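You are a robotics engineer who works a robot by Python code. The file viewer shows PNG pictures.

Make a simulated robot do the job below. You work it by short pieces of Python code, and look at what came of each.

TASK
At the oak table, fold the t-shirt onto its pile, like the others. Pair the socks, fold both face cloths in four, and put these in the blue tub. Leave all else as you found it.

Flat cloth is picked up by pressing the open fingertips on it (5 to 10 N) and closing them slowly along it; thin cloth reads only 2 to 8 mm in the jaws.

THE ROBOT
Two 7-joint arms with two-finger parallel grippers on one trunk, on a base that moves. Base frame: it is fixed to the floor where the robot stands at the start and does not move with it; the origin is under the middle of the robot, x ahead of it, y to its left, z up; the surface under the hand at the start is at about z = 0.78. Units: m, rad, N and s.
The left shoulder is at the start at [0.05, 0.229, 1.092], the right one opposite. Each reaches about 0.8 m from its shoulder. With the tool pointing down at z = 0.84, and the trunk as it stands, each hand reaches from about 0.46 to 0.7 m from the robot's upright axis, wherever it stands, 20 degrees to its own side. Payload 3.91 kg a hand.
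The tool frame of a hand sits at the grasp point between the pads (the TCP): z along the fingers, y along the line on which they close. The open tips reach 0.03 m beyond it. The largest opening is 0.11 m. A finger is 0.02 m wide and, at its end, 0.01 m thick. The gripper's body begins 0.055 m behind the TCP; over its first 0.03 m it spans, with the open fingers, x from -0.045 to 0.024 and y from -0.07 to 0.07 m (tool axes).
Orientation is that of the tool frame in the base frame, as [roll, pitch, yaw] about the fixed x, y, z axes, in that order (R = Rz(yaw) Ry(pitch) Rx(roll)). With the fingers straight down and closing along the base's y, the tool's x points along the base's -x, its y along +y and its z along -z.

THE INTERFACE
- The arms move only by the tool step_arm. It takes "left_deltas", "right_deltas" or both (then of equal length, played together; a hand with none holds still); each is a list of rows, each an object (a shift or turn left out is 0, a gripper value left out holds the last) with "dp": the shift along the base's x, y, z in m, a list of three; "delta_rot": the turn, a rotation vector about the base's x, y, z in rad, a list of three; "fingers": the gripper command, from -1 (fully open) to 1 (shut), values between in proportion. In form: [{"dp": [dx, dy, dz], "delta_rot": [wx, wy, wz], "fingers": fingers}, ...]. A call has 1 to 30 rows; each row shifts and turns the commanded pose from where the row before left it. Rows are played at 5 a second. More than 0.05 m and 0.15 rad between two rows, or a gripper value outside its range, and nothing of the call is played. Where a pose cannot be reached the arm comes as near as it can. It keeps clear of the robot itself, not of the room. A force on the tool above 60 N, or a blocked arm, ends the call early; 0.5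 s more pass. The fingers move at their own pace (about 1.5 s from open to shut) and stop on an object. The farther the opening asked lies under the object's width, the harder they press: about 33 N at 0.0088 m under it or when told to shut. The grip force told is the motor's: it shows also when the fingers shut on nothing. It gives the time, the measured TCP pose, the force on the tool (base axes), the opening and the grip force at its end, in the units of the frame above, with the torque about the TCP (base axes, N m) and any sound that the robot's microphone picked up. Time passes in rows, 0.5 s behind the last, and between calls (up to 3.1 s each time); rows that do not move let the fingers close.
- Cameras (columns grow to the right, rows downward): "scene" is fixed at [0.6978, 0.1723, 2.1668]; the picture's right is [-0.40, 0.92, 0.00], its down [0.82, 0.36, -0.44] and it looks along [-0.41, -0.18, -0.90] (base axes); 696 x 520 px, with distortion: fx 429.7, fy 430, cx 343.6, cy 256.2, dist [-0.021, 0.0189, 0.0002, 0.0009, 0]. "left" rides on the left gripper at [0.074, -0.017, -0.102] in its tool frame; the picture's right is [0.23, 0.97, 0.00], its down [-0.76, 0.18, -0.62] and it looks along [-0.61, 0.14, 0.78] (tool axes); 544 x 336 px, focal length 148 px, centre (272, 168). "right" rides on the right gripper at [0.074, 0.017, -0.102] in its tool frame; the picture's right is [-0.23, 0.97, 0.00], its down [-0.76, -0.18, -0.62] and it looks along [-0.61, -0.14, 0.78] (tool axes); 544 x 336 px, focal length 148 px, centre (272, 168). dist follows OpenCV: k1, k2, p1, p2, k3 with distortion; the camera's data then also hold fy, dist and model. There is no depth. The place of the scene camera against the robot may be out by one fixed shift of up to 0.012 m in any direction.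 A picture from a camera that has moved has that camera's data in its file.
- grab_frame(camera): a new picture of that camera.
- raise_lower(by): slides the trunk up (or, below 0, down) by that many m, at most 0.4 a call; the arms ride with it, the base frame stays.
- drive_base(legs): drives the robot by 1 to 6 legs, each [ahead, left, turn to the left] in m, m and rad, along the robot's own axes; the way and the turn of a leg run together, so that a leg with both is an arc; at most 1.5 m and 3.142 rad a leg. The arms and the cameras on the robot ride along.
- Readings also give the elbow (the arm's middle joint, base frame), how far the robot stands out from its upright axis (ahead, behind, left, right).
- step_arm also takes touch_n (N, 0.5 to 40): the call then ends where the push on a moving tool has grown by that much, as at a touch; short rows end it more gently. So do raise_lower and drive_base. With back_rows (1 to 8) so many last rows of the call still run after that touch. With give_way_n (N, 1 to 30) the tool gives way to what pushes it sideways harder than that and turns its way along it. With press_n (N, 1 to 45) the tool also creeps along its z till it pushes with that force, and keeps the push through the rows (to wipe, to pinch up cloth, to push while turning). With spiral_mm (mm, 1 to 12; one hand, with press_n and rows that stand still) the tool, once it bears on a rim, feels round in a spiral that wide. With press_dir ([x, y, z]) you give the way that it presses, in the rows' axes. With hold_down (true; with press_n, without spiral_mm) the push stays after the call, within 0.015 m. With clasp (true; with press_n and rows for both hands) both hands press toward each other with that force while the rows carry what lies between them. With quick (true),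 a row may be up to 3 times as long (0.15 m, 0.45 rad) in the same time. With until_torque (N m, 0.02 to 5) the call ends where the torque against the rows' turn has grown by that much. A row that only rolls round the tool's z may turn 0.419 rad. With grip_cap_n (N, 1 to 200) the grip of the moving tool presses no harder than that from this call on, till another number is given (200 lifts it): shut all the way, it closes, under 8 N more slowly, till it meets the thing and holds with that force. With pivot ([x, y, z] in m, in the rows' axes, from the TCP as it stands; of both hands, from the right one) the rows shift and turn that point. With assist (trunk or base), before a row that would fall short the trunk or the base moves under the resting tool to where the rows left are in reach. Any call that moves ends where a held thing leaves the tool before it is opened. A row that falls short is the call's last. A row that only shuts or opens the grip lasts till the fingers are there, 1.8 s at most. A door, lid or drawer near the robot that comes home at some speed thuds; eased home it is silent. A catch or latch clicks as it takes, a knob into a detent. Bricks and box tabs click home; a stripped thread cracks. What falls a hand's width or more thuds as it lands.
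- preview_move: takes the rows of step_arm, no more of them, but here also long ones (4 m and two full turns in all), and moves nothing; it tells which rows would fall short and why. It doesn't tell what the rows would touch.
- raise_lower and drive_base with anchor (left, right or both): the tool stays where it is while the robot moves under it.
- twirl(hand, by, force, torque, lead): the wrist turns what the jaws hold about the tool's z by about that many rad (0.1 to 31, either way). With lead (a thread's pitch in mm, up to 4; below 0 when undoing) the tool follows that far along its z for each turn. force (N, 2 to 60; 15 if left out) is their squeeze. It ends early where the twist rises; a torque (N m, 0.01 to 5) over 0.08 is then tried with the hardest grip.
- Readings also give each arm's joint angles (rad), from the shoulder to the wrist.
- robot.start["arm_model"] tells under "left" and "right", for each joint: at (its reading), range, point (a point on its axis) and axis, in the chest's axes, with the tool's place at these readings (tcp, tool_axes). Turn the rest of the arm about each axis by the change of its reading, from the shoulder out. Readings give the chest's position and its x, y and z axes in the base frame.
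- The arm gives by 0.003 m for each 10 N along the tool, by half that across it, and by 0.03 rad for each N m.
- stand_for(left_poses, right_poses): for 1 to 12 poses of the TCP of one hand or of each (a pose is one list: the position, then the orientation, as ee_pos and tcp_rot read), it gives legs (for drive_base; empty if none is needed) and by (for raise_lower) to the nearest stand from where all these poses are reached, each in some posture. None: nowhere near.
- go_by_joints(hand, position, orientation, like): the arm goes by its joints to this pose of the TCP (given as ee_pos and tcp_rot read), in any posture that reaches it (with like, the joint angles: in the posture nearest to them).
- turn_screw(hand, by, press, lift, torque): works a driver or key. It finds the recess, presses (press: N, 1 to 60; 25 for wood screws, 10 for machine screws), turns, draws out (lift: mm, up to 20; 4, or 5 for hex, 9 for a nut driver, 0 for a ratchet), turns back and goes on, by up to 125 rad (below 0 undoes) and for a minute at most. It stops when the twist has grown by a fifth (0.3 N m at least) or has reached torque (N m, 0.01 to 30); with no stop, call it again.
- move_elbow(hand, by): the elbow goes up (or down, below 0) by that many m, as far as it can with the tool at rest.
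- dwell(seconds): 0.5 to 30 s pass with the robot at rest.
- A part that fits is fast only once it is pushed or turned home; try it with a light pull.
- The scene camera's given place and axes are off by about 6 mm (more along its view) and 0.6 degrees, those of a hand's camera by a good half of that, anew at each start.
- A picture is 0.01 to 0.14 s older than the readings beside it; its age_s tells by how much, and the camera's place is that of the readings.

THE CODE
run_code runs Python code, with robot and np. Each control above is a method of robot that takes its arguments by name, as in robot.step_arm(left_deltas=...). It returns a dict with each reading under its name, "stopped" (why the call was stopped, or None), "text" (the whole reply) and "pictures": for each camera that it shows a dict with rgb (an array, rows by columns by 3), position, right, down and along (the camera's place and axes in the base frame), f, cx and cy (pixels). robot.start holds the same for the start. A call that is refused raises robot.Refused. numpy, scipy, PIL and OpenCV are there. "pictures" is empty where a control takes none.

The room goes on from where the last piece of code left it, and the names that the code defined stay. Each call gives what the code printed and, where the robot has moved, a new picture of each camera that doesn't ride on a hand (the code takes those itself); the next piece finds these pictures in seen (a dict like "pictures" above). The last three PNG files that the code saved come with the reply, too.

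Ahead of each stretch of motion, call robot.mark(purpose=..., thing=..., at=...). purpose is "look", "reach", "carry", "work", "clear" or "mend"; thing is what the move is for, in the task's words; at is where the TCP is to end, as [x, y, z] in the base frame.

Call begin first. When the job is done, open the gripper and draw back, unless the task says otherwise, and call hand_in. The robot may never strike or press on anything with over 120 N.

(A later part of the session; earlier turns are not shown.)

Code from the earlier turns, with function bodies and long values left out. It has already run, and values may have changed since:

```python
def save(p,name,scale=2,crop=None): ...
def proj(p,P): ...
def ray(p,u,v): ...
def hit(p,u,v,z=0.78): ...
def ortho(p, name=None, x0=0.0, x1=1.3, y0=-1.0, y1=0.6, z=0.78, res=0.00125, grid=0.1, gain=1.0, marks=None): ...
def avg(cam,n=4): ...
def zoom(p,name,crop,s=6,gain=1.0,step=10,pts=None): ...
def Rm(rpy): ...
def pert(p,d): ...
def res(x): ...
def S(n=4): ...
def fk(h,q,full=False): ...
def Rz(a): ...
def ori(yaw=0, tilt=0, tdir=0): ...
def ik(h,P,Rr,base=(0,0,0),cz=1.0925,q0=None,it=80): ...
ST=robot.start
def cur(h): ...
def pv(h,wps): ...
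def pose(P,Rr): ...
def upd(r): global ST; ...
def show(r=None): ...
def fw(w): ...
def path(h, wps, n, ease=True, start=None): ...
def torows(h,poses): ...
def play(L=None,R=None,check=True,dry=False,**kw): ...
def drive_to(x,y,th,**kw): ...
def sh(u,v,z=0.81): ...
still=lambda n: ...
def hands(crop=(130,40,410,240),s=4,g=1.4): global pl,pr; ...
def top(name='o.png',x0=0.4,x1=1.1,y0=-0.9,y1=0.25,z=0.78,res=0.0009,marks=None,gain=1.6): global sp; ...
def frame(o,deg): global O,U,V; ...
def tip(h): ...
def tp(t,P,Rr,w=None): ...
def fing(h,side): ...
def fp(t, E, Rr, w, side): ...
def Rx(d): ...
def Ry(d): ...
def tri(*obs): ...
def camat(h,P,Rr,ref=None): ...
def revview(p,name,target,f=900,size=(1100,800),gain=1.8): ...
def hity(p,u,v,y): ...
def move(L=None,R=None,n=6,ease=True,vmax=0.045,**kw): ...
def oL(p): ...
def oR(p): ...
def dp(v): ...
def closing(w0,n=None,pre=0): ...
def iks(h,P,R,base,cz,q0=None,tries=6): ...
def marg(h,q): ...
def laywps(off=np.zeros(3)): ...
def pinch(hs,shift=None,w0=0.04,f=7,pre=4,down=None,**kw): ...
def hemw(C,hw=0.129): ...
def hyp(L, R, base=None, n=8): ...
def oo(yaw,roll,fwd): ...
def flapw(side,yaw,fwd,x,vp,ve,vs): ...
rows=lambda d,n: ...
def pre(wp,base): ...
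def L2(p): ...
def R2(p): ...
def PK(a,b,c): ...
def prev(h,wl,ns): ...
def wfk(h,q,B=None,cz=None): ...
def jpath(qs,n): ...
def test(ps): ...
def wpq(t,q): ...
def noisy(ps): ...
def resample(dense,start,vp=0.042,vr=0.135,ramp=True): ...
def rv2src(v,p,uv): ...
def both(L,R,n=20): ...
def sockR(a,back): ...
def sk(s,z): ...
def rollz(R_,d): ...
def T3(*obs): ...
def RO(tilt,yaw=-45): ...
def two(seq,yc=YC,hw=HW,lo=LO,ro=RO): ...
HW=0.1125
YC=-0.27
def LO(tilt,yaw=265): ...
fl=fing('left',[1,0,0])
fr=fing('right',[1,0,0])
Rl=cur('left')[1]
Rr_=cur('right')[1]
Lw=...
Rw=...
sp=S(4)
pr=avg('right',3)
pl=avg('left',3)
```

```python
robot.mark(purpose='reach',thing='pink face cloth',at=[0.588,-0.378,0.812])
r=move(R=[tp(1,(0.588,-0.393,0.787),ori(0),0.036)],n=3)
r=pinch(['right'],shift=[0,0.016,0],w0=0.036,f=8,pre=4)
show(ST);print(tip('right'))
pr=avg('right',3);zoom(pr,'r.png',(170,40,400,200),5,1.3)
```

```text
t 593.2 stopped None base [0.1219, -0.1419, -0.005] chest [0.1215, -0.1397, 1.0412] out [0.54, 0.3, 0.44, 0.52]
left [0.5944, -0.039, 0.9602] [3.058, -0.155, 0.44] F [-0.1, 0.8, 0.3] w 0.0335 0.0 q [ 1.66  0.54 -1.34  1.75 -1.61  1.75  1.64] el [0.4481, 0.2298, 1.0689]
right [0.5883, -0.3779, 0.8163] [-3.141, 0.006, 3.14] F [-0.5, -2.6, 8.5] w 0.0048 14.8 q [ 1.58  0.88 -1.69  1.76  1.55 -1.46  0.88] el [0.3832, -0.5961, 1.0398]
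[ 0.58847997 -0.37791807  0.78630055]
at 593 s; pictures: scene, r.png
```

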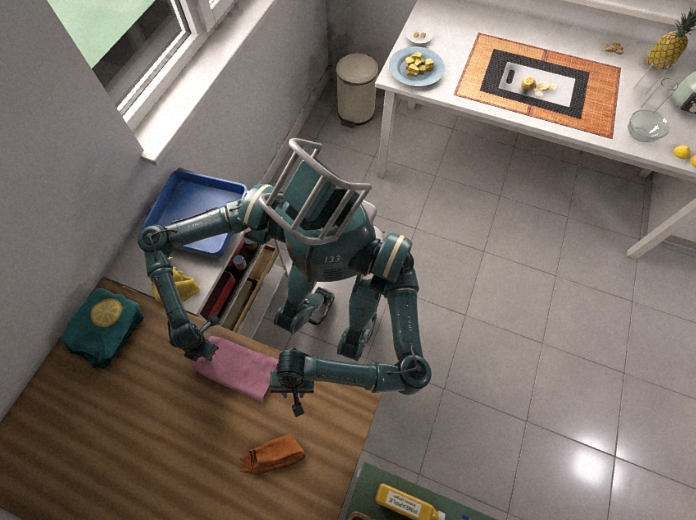

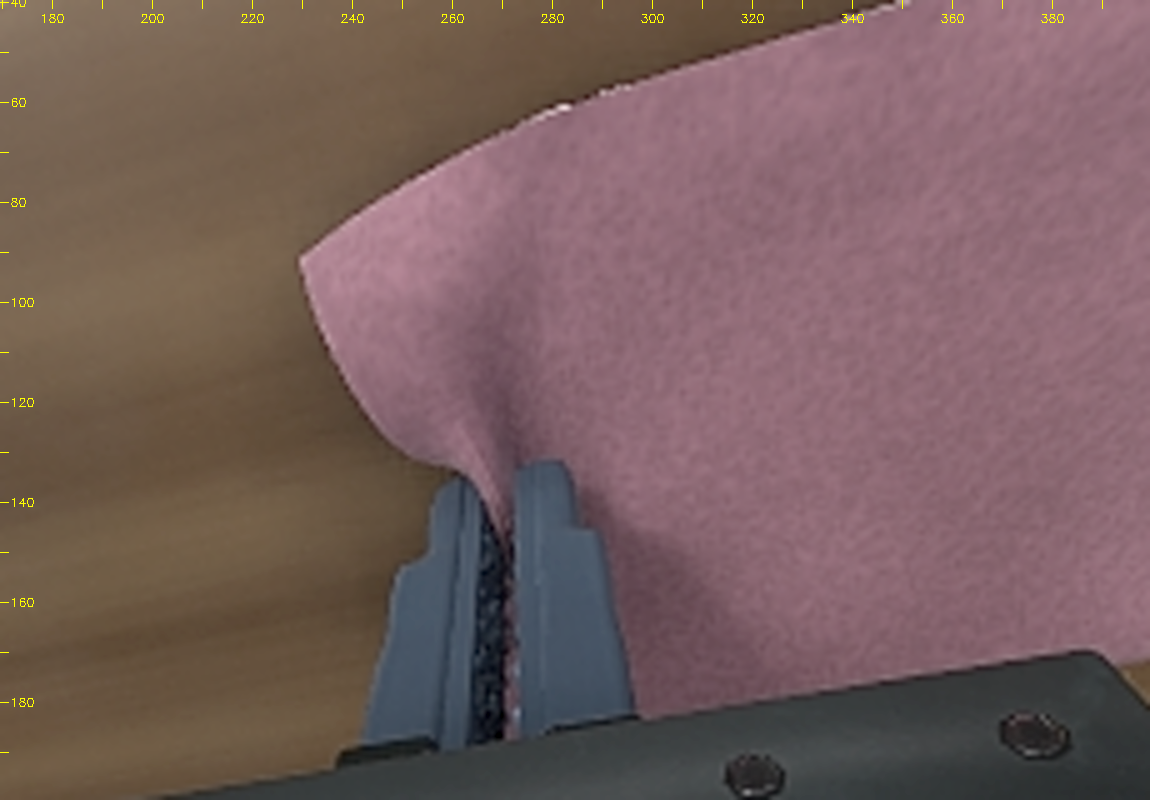

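```python
robot.mark(purpose='work',thing='pink face cloth',at=[0.586,-0.165,0.83])
Rw=[tp(0.45,(0.588,-0.362,0.83),ori(0,5,90)),tp(1,(0.587,-0.31,0.872),ori(0,3,90))]
Lw=[tp(1,(0.58,0.09,0.96),ori(190,15,-60))]
r=move(L=Lw,R=Rw,n=6);show(ST)
sp=S(4);zoom(sp,'s.png',(160,300,320,430),7,1.5)
pr=avg('right',3);zoom(pr,'r.png',(120,0,440,200),4,1.3)
```

```text
t 594.8 stopped None base [0.1219, -0.1419, -0.005] chest [0.1223, -0.1401, 1.0422] out [0.53, 0.3, 0.55, 0.48]
left [0.577, 0.0966, 0.9885] [2.899, -0.094, 0.187] F [-0.2, 0.5, 0.2] w 0.0335 0.0 q [ 1.59  0.99 -1.17  1.83 -1.41  1.71  1.06] el [0.3598, 0.3372, 1.0528]
right [0.5862, -0.3113, 0.8983] [3.091, -0.005, -3.142] F [0.0, -0.4, 0.1] w 0.0041 33.0 q [ 1.7   0.74 -1.59  1.75  1.71 -1.58  1.01] el [0.411, -0.564, 1.0731]
at 595 s; pictures: scene, s.png, r.png
```

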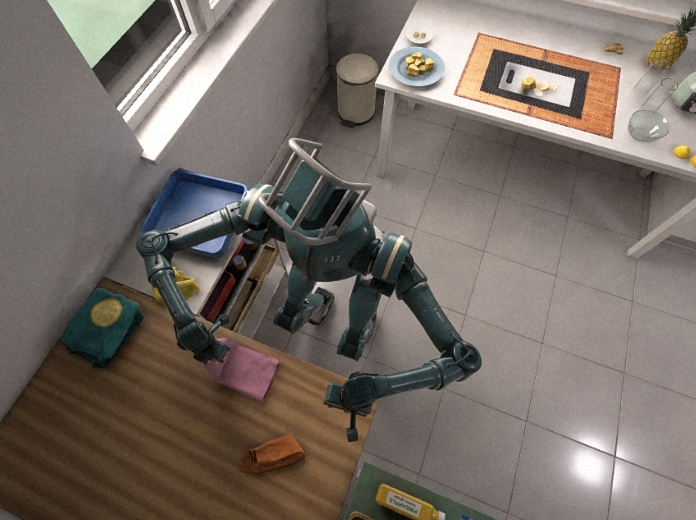

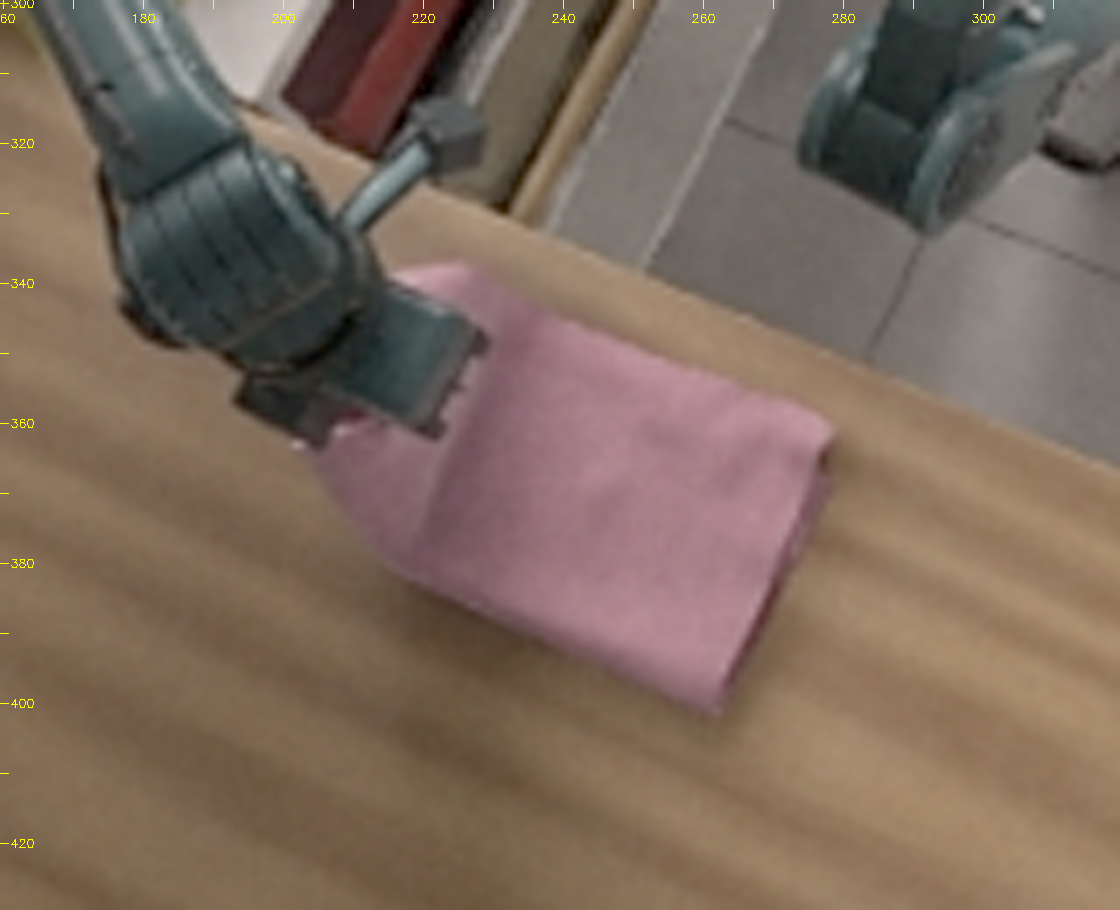

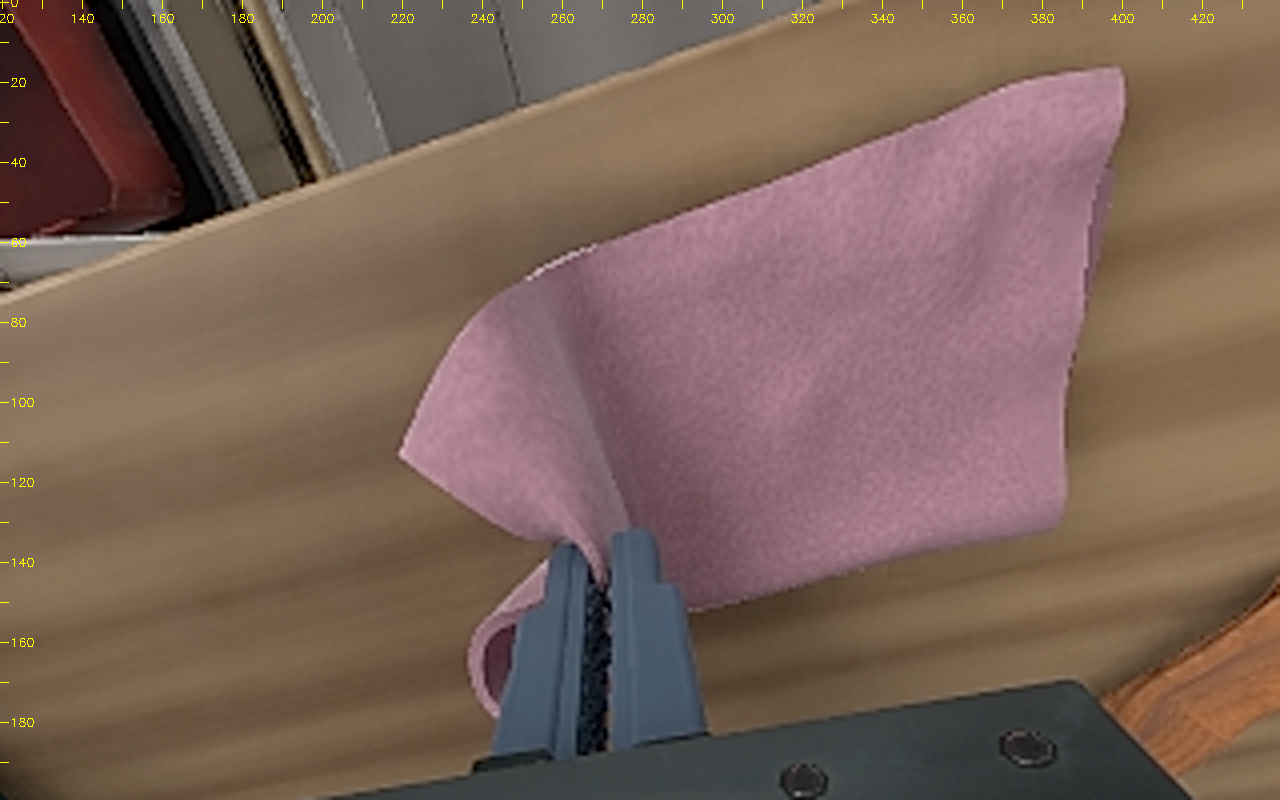

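```python
Rw=[tp(0.35,(0.586,-0.245,0.872),ori(0,10,-90)),tp(0.7,(0.585,-0.195,0.845),ori(0,25,-90)),tp(1,(0.584,-0.172,0.808),ori(0,36,-90))]
r=move(R=Rw,n=8);show(ST)
sp=S(4);zoom(sp,'s.png',(190,320,320,430),8,1.5)
pr=avg('right',3);zoom(pr,'r.png',(120,0,440,200),4,1.3)
ortho(pr,'o.png',x0=0.48,x1=0.70,y0=-0.33,y1=-0.1,z=0.795,res=0.0003,grid=0.02,gain=1.4)
```

```text
t 597.0 stopped None base [0.1219, -0.1419, -0.005] chest [0.1222, -0.1398, 1.0411] out [0.53, 0.3, 0.55, 0.3]
left [0.5769, 0.0964, 0.9886] [2.901, -0.094, 0.188] F [-0.3, 0.7, 0.1] w 0.0335 0.0 q [ 1.59  0.99 -1.17  1.83 -1.41  1.72  1.06] el [0.36, 0.3358, 1.053]
right [0.5846, -0.1545, 0.8326] [-2.515, 0.0, 3.142] F [-0.1, -0.4, 0.3] w 0.0041 32.6 q [ 1.73 -0.15 -1.99  1.18  1.7  -1.82  1.24] el [0.472, -0.306, 1.081]
at 597 s; pictures: scene, s.png, r.png, o.png
```

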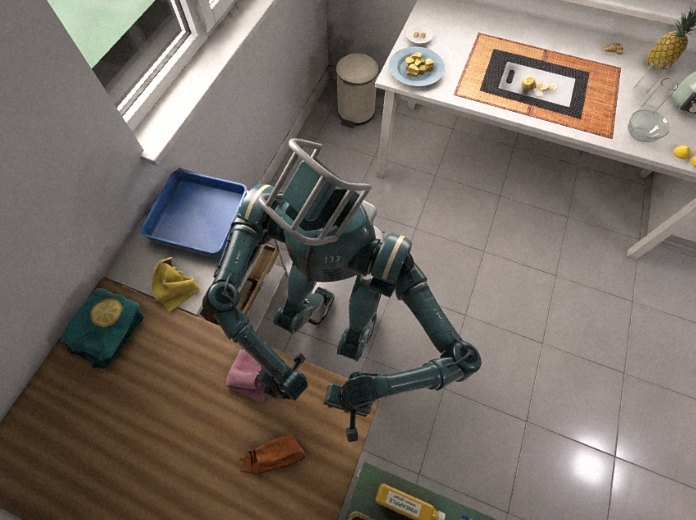

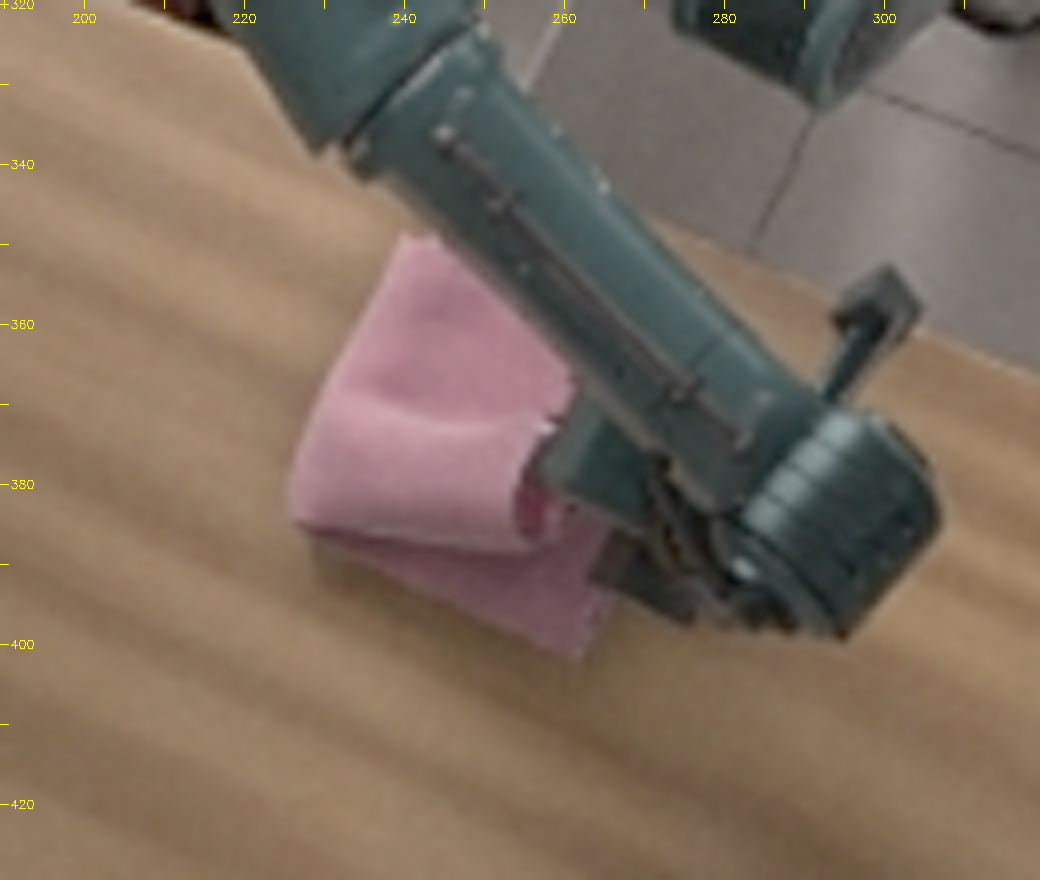

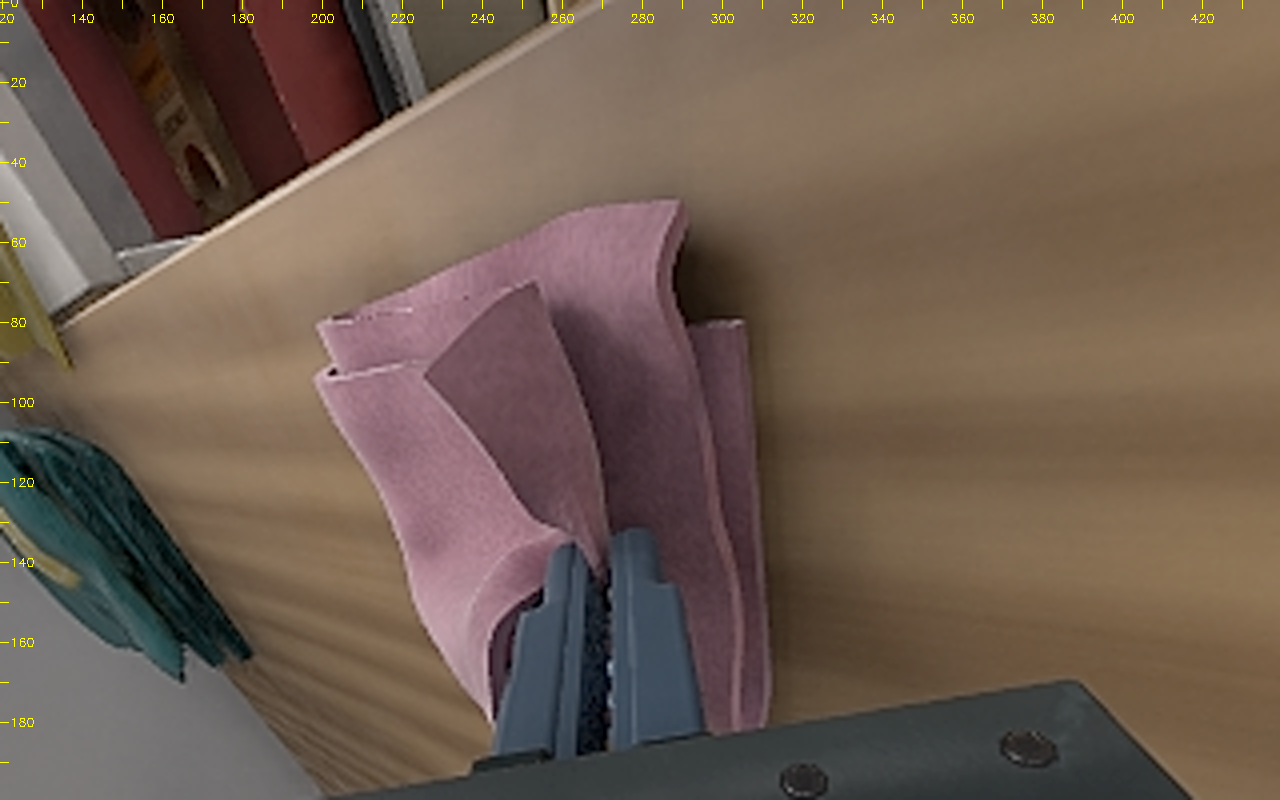

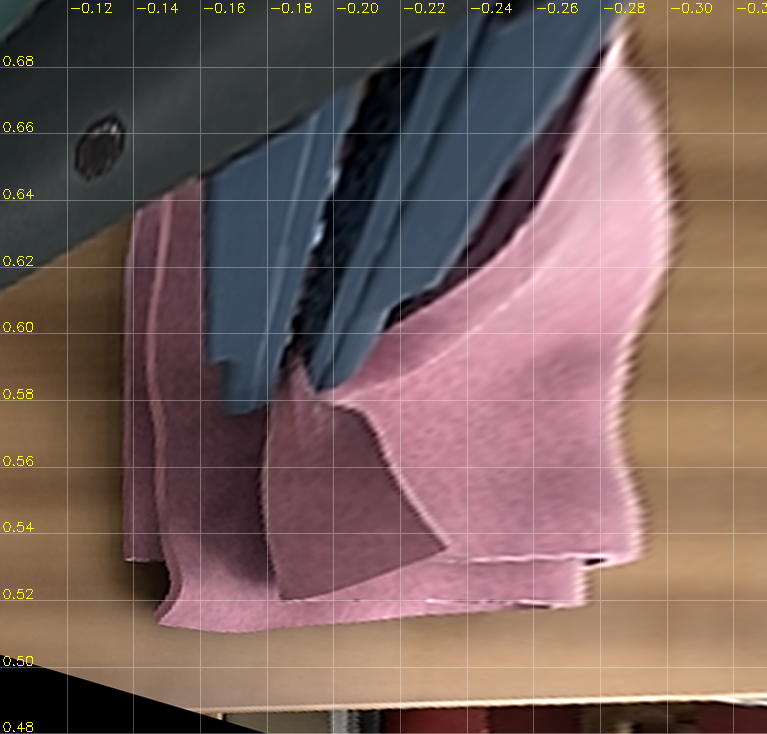

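```python
robot.mark(purpose='clear',thing='pink face cloth',at=[0.56,-0.14,0.90])
Ymm=[0,-1,0]
Rw=[fp(0.15,(0.584,-0.169,0.808),ori(0,36,-90),0.004,Ymm),fp(0.45,(0.583,-0.168,0.812),ori(0,18,-90),0.04,Ymm),fp(0.7,(0.572,-0.145,0.808),ori(0,8,-90),0.045,Ymm),fp(0.82,(0.565,-0.13,0.818),ori(0,4,-90),0.045,Ymm),tp(1,(0.555,-0.13,0.87),ori(0),0.04)]
Rw[0]=Rw[0][:3]+(0,)
r=move(R=Rw,n=11,ease=False);show(ST)
sp=S(4);zoom(sp,'s.png',(190,320,320,430),8,1.5)
pr=avg('right',3);zoom(pr,'r.png',(120,0,440,200),4,1.3)
ortho(pr,'o.png',x0=0.48,x1=0.70,y0=-0.33,y1=-0.1,z=0.795,res=0.0003,grid=0.02,gain=1.4)
```

```text
t 599.7 stopped None base [0.122, -0.1418, -0.005] chest [0.1222, -0.1398, 1.0415] out [0.53, 0.3, 0.55, 0.33]
left [0.5769, 0.0966, 0.9884] [2.901, -0.092, 0.189] F [-0.3, 0.9, 0.2] w 0.0335 0.1 q [ 1.59  0.99 -1.17  1.83 -1.41  1.72  1.06] el [0.36, 0.3368, 1.053]
right [0.5547, -0.1302, 0.8999] [-3.139, 0.0, -3.138] F [-0.1, 0.1, 0.3] w 0.0403 0.1 q [ 1.79  0.22 -1.68  1.6   1.78 -1.51  1.35] el [0.471, -0.4179, 1.1048]
at 600 s; pictures: scene, s.png, r.png, o.png
```

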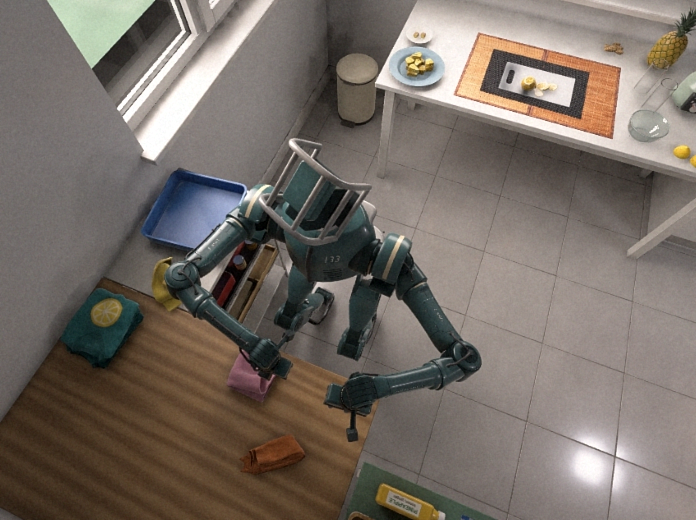

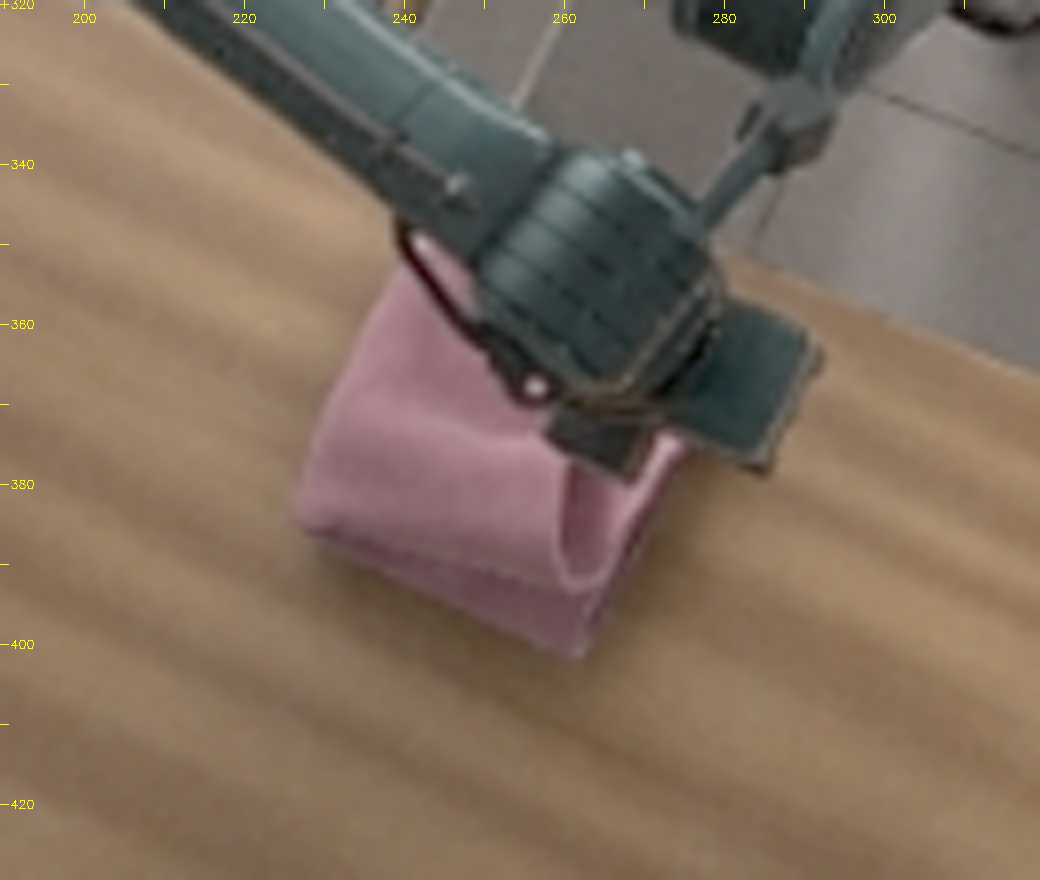

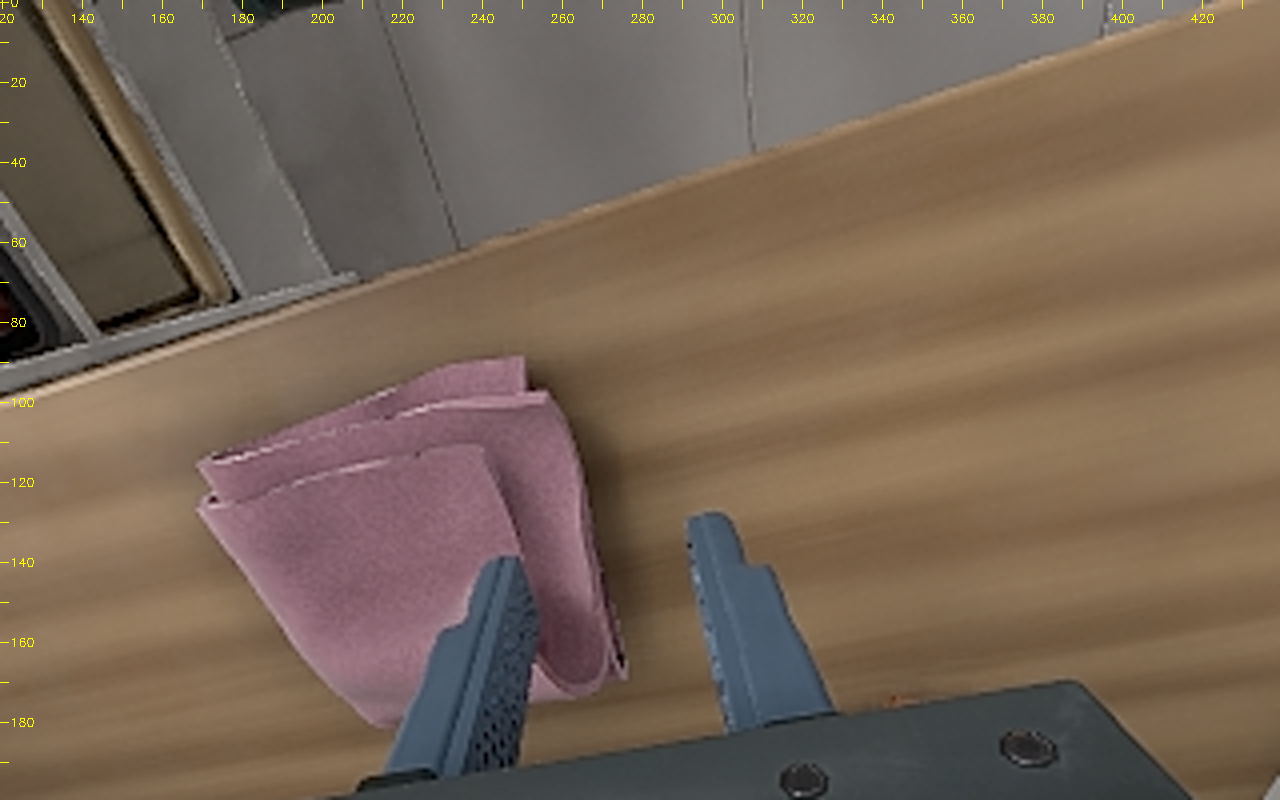

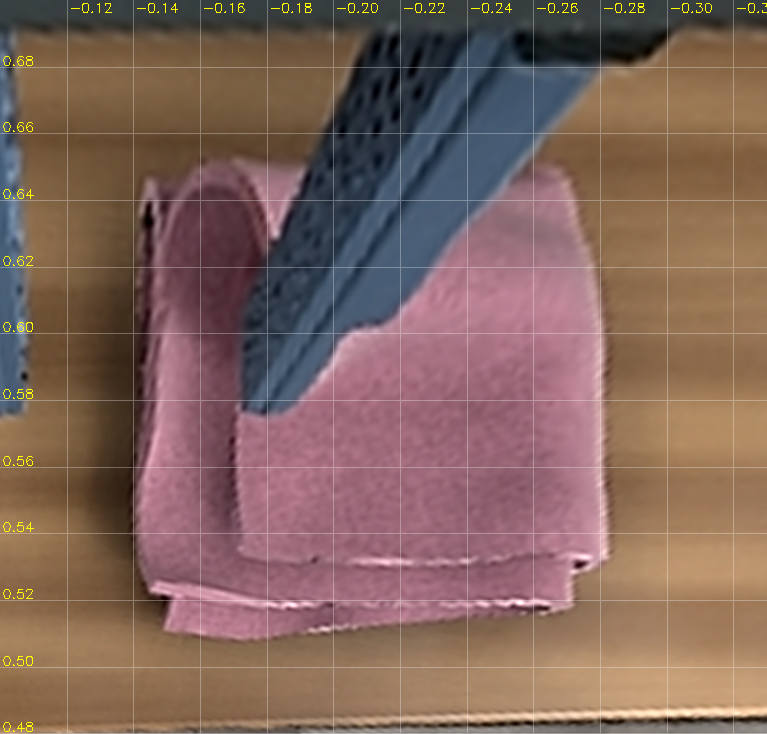

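```python
print(tri((pr,(265,173)),(sp,(262,393))),tri((pr,(276,169)),(sp,(262,402))),tri((pr,(212,181)),(sp,(226,384))))
sp=S(8);zoom(sp,'s.png',(140,245,215,320),14,1.4)
pl=avg('left',4);v=revview(pl,'l.png',(0.59,-0.21,0.80),f=2500,size=(1000,700),gain=1.4)
pr=avg('right',4);v=revview(pr,'r.png',(0.43,-0.62,0.80),f=1800,size=(1000,700),gain=1.4)
```

```text
(array([ 0.6242, -0.1516,  0.8256]), [0.0065, 0.0065]) (array([ 0.6461, -0.1421,  0.7934]), [0.0024, 0.0024]) (array([ 0.6448, -0.2676,  0.7986]), [0.0009, 0.0009])
at 600 s; pictures: s.png, l.png, r.png
```

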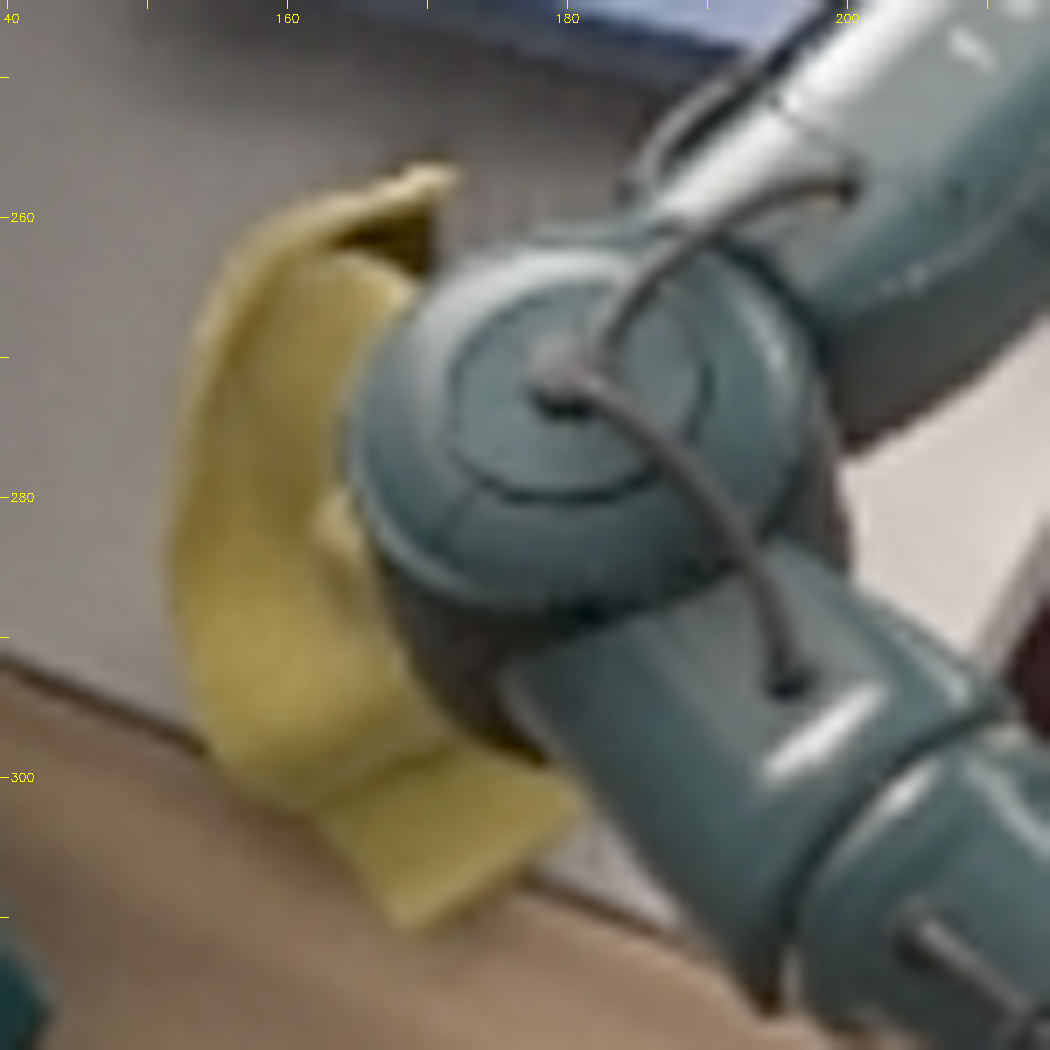

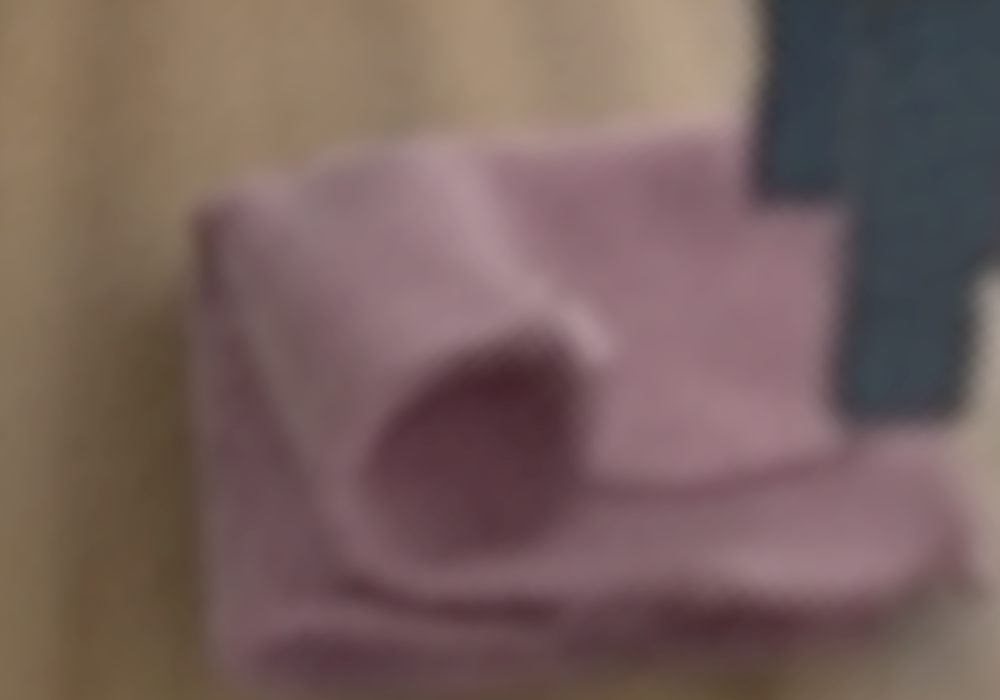

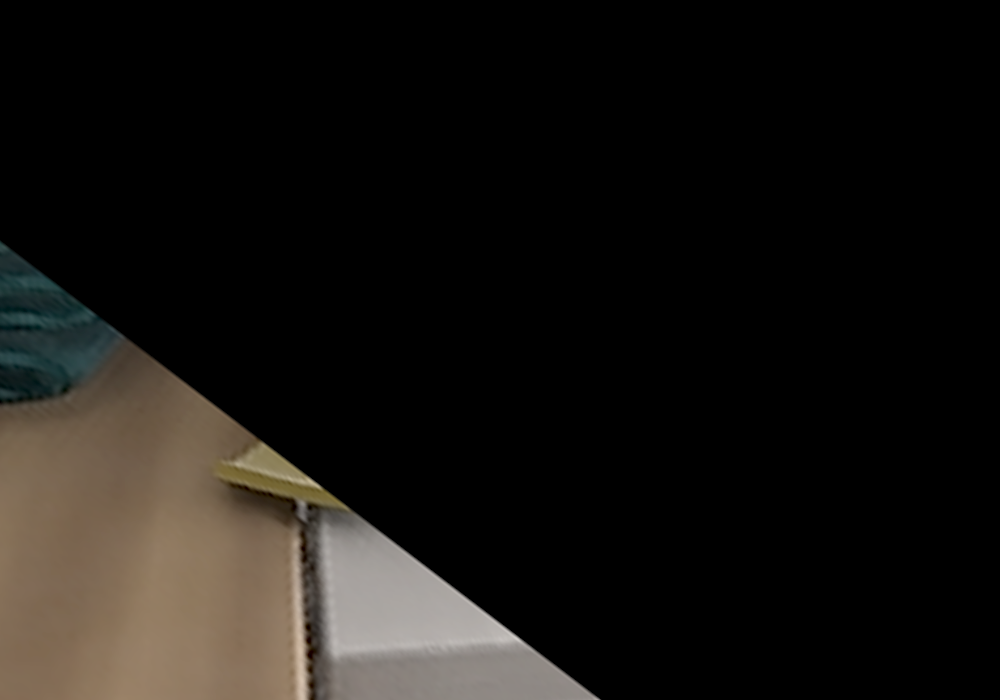

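```python
robot.mark(purpose='work',thing='pink face cloth',at=[0.628,-0.195,0.83])
R0_=ori(0)
r=move(R=[tp(0.45,(0.598,-0.205,0.862),R0_,0.045),tp(0.75,(0.615,-0.2,0.825),R0_,0.045),tp(1,(0.628,-0.194,0.799),R0_,0.045)],n=9)
show(ST)
robot.mark(purpose='clear',thing='pink face cloth',at=[0.56,-0.33,0.93])
r=move(R=[tp(0.45,(0.626,-0.197,0.85),R0_,0.045),tp(1,(0.57,-0.33,0.90),ori(20),0.036)],n=7)
sp=S(6);zoom(sp,'s.png',(190,320,320,430),8,1.5)
pl=avg('left',4);v=revview(pl,'l.png',(0.59,-0.21,0.80),f=2200,size=(1000,700),gain=1.4)
pr=avg('right',3);zoom(pr,'r.png',(220,0,480,200),4,1.3)
```

```text
t 601.9 stopped None base [0.1219, -0.1419, -0.005] chest [0.1219, -0.14, 1.0402] out [0.55, 0.3, 0.55, 0.37]
left [0.5765, 0.0966, 0.9886] [2.901, -0.094, 0.188] F [-0.2, 0.7, 0.1] w 0.0335 0.0 q [ 1.59  0.99 -1.17  1.83 -1.41  1.72  1.06] el [0.36, 0.337, 1.0519]
right [0.6277, -0.1937, 0.8287] [-3.14, 0.002, 3.138] F [-1.0, -0.3, 1.8] w 0.0444 0.0 q [ 1.67  0.31 -1.78  1.41  1.69 -1.41  1.08] el [0.4711, -0.446, 1.0661]
at 604 s; pictures: scene, s.png, l.png, r.png
```

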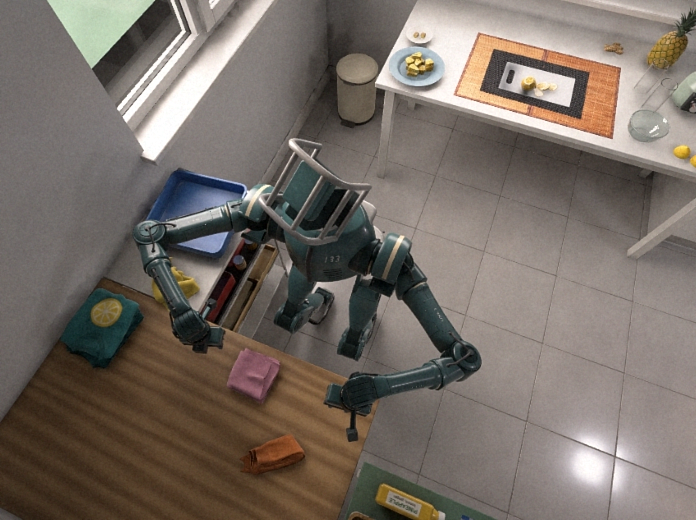

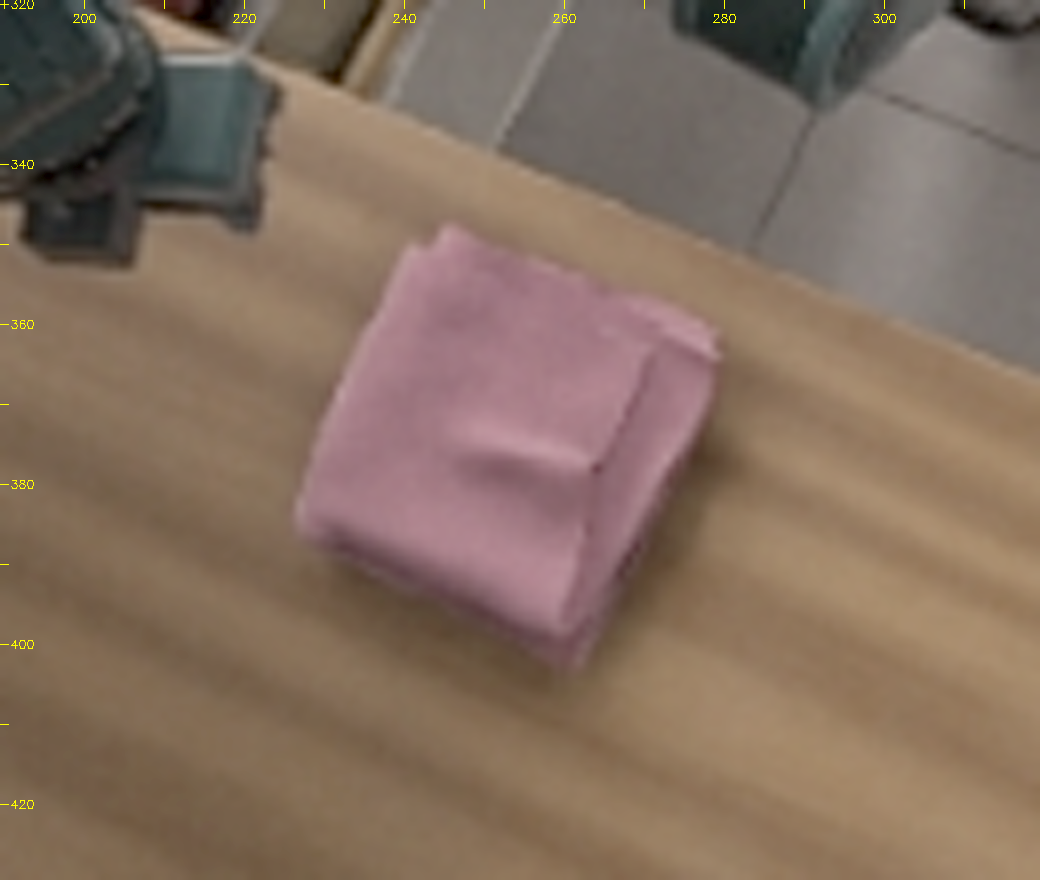

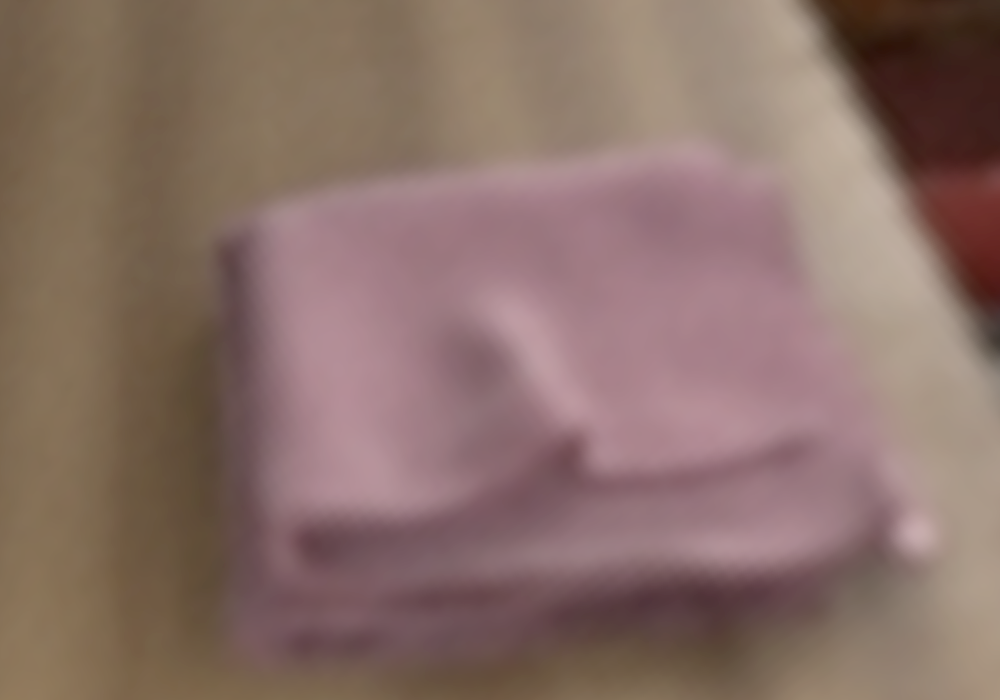

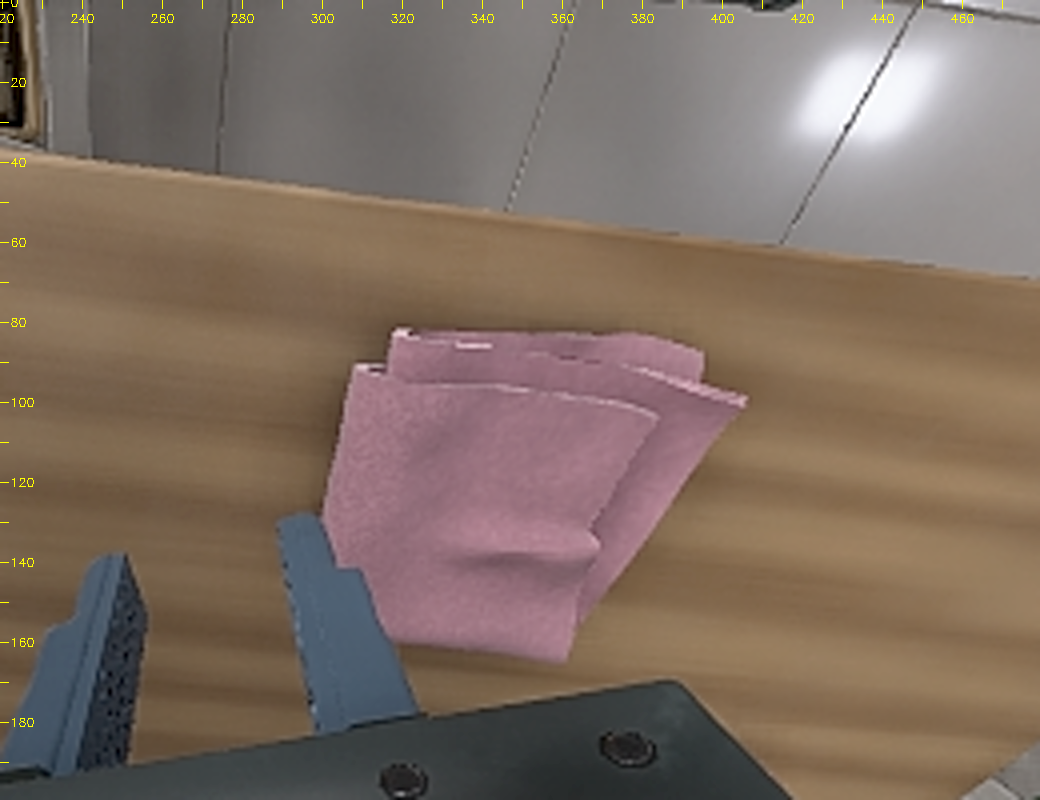

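```python
robot.mark(purpose='reach',thing='yellow face cloth',at=[0.48,-0.575,0.94])
r=move(R=[tp(1,(0.485,-0.575,0.91),ori(15),0.036)],n=7)
show(ST)
pr=avg('right',6);pr_y1=pr
ortho(pr,'r.png',x0=0.3,x1=0.56,y0=-0.76,y1=-0.48,z=0.80,res=0.00027,grid=0.02,gain=1.3)
sp=S(6);zoom(sp,'s.png',(140,245,215,320),12,1.4)
print(pr['position'])
```

```text
t 606.1 stopped None base [0.122, -0.1418, -0.005] chest [0.1221, -0.1397, 1.041] out [0.53, 0.3, 0.55, 0.6]
left [0.5767, 0.0966, 0.9883] [2.901, -0.094, 0.188] F [-0.2, 0.8, 0.0] w 0.0335 0.1 q [ 1.59  0.99 -1.17  1.83 -1.41  1.72  1.06] el [0.36, 0.3369, 1.0529]
right [0.485, -0.5748, 0.9397] [3.14, -0.002, -2.882] F [0.1, -0.1, 0.3] w 0.0364 0.0 q [ 1.88  1.49 -1.61  1.9   1.69 -1.82  0.16] el [0.2131, -0.6771, 1.0541]
[ 0.4094 -0.5781  1.0424]
at 606 s; pictures: scene, r.png, s.png
```

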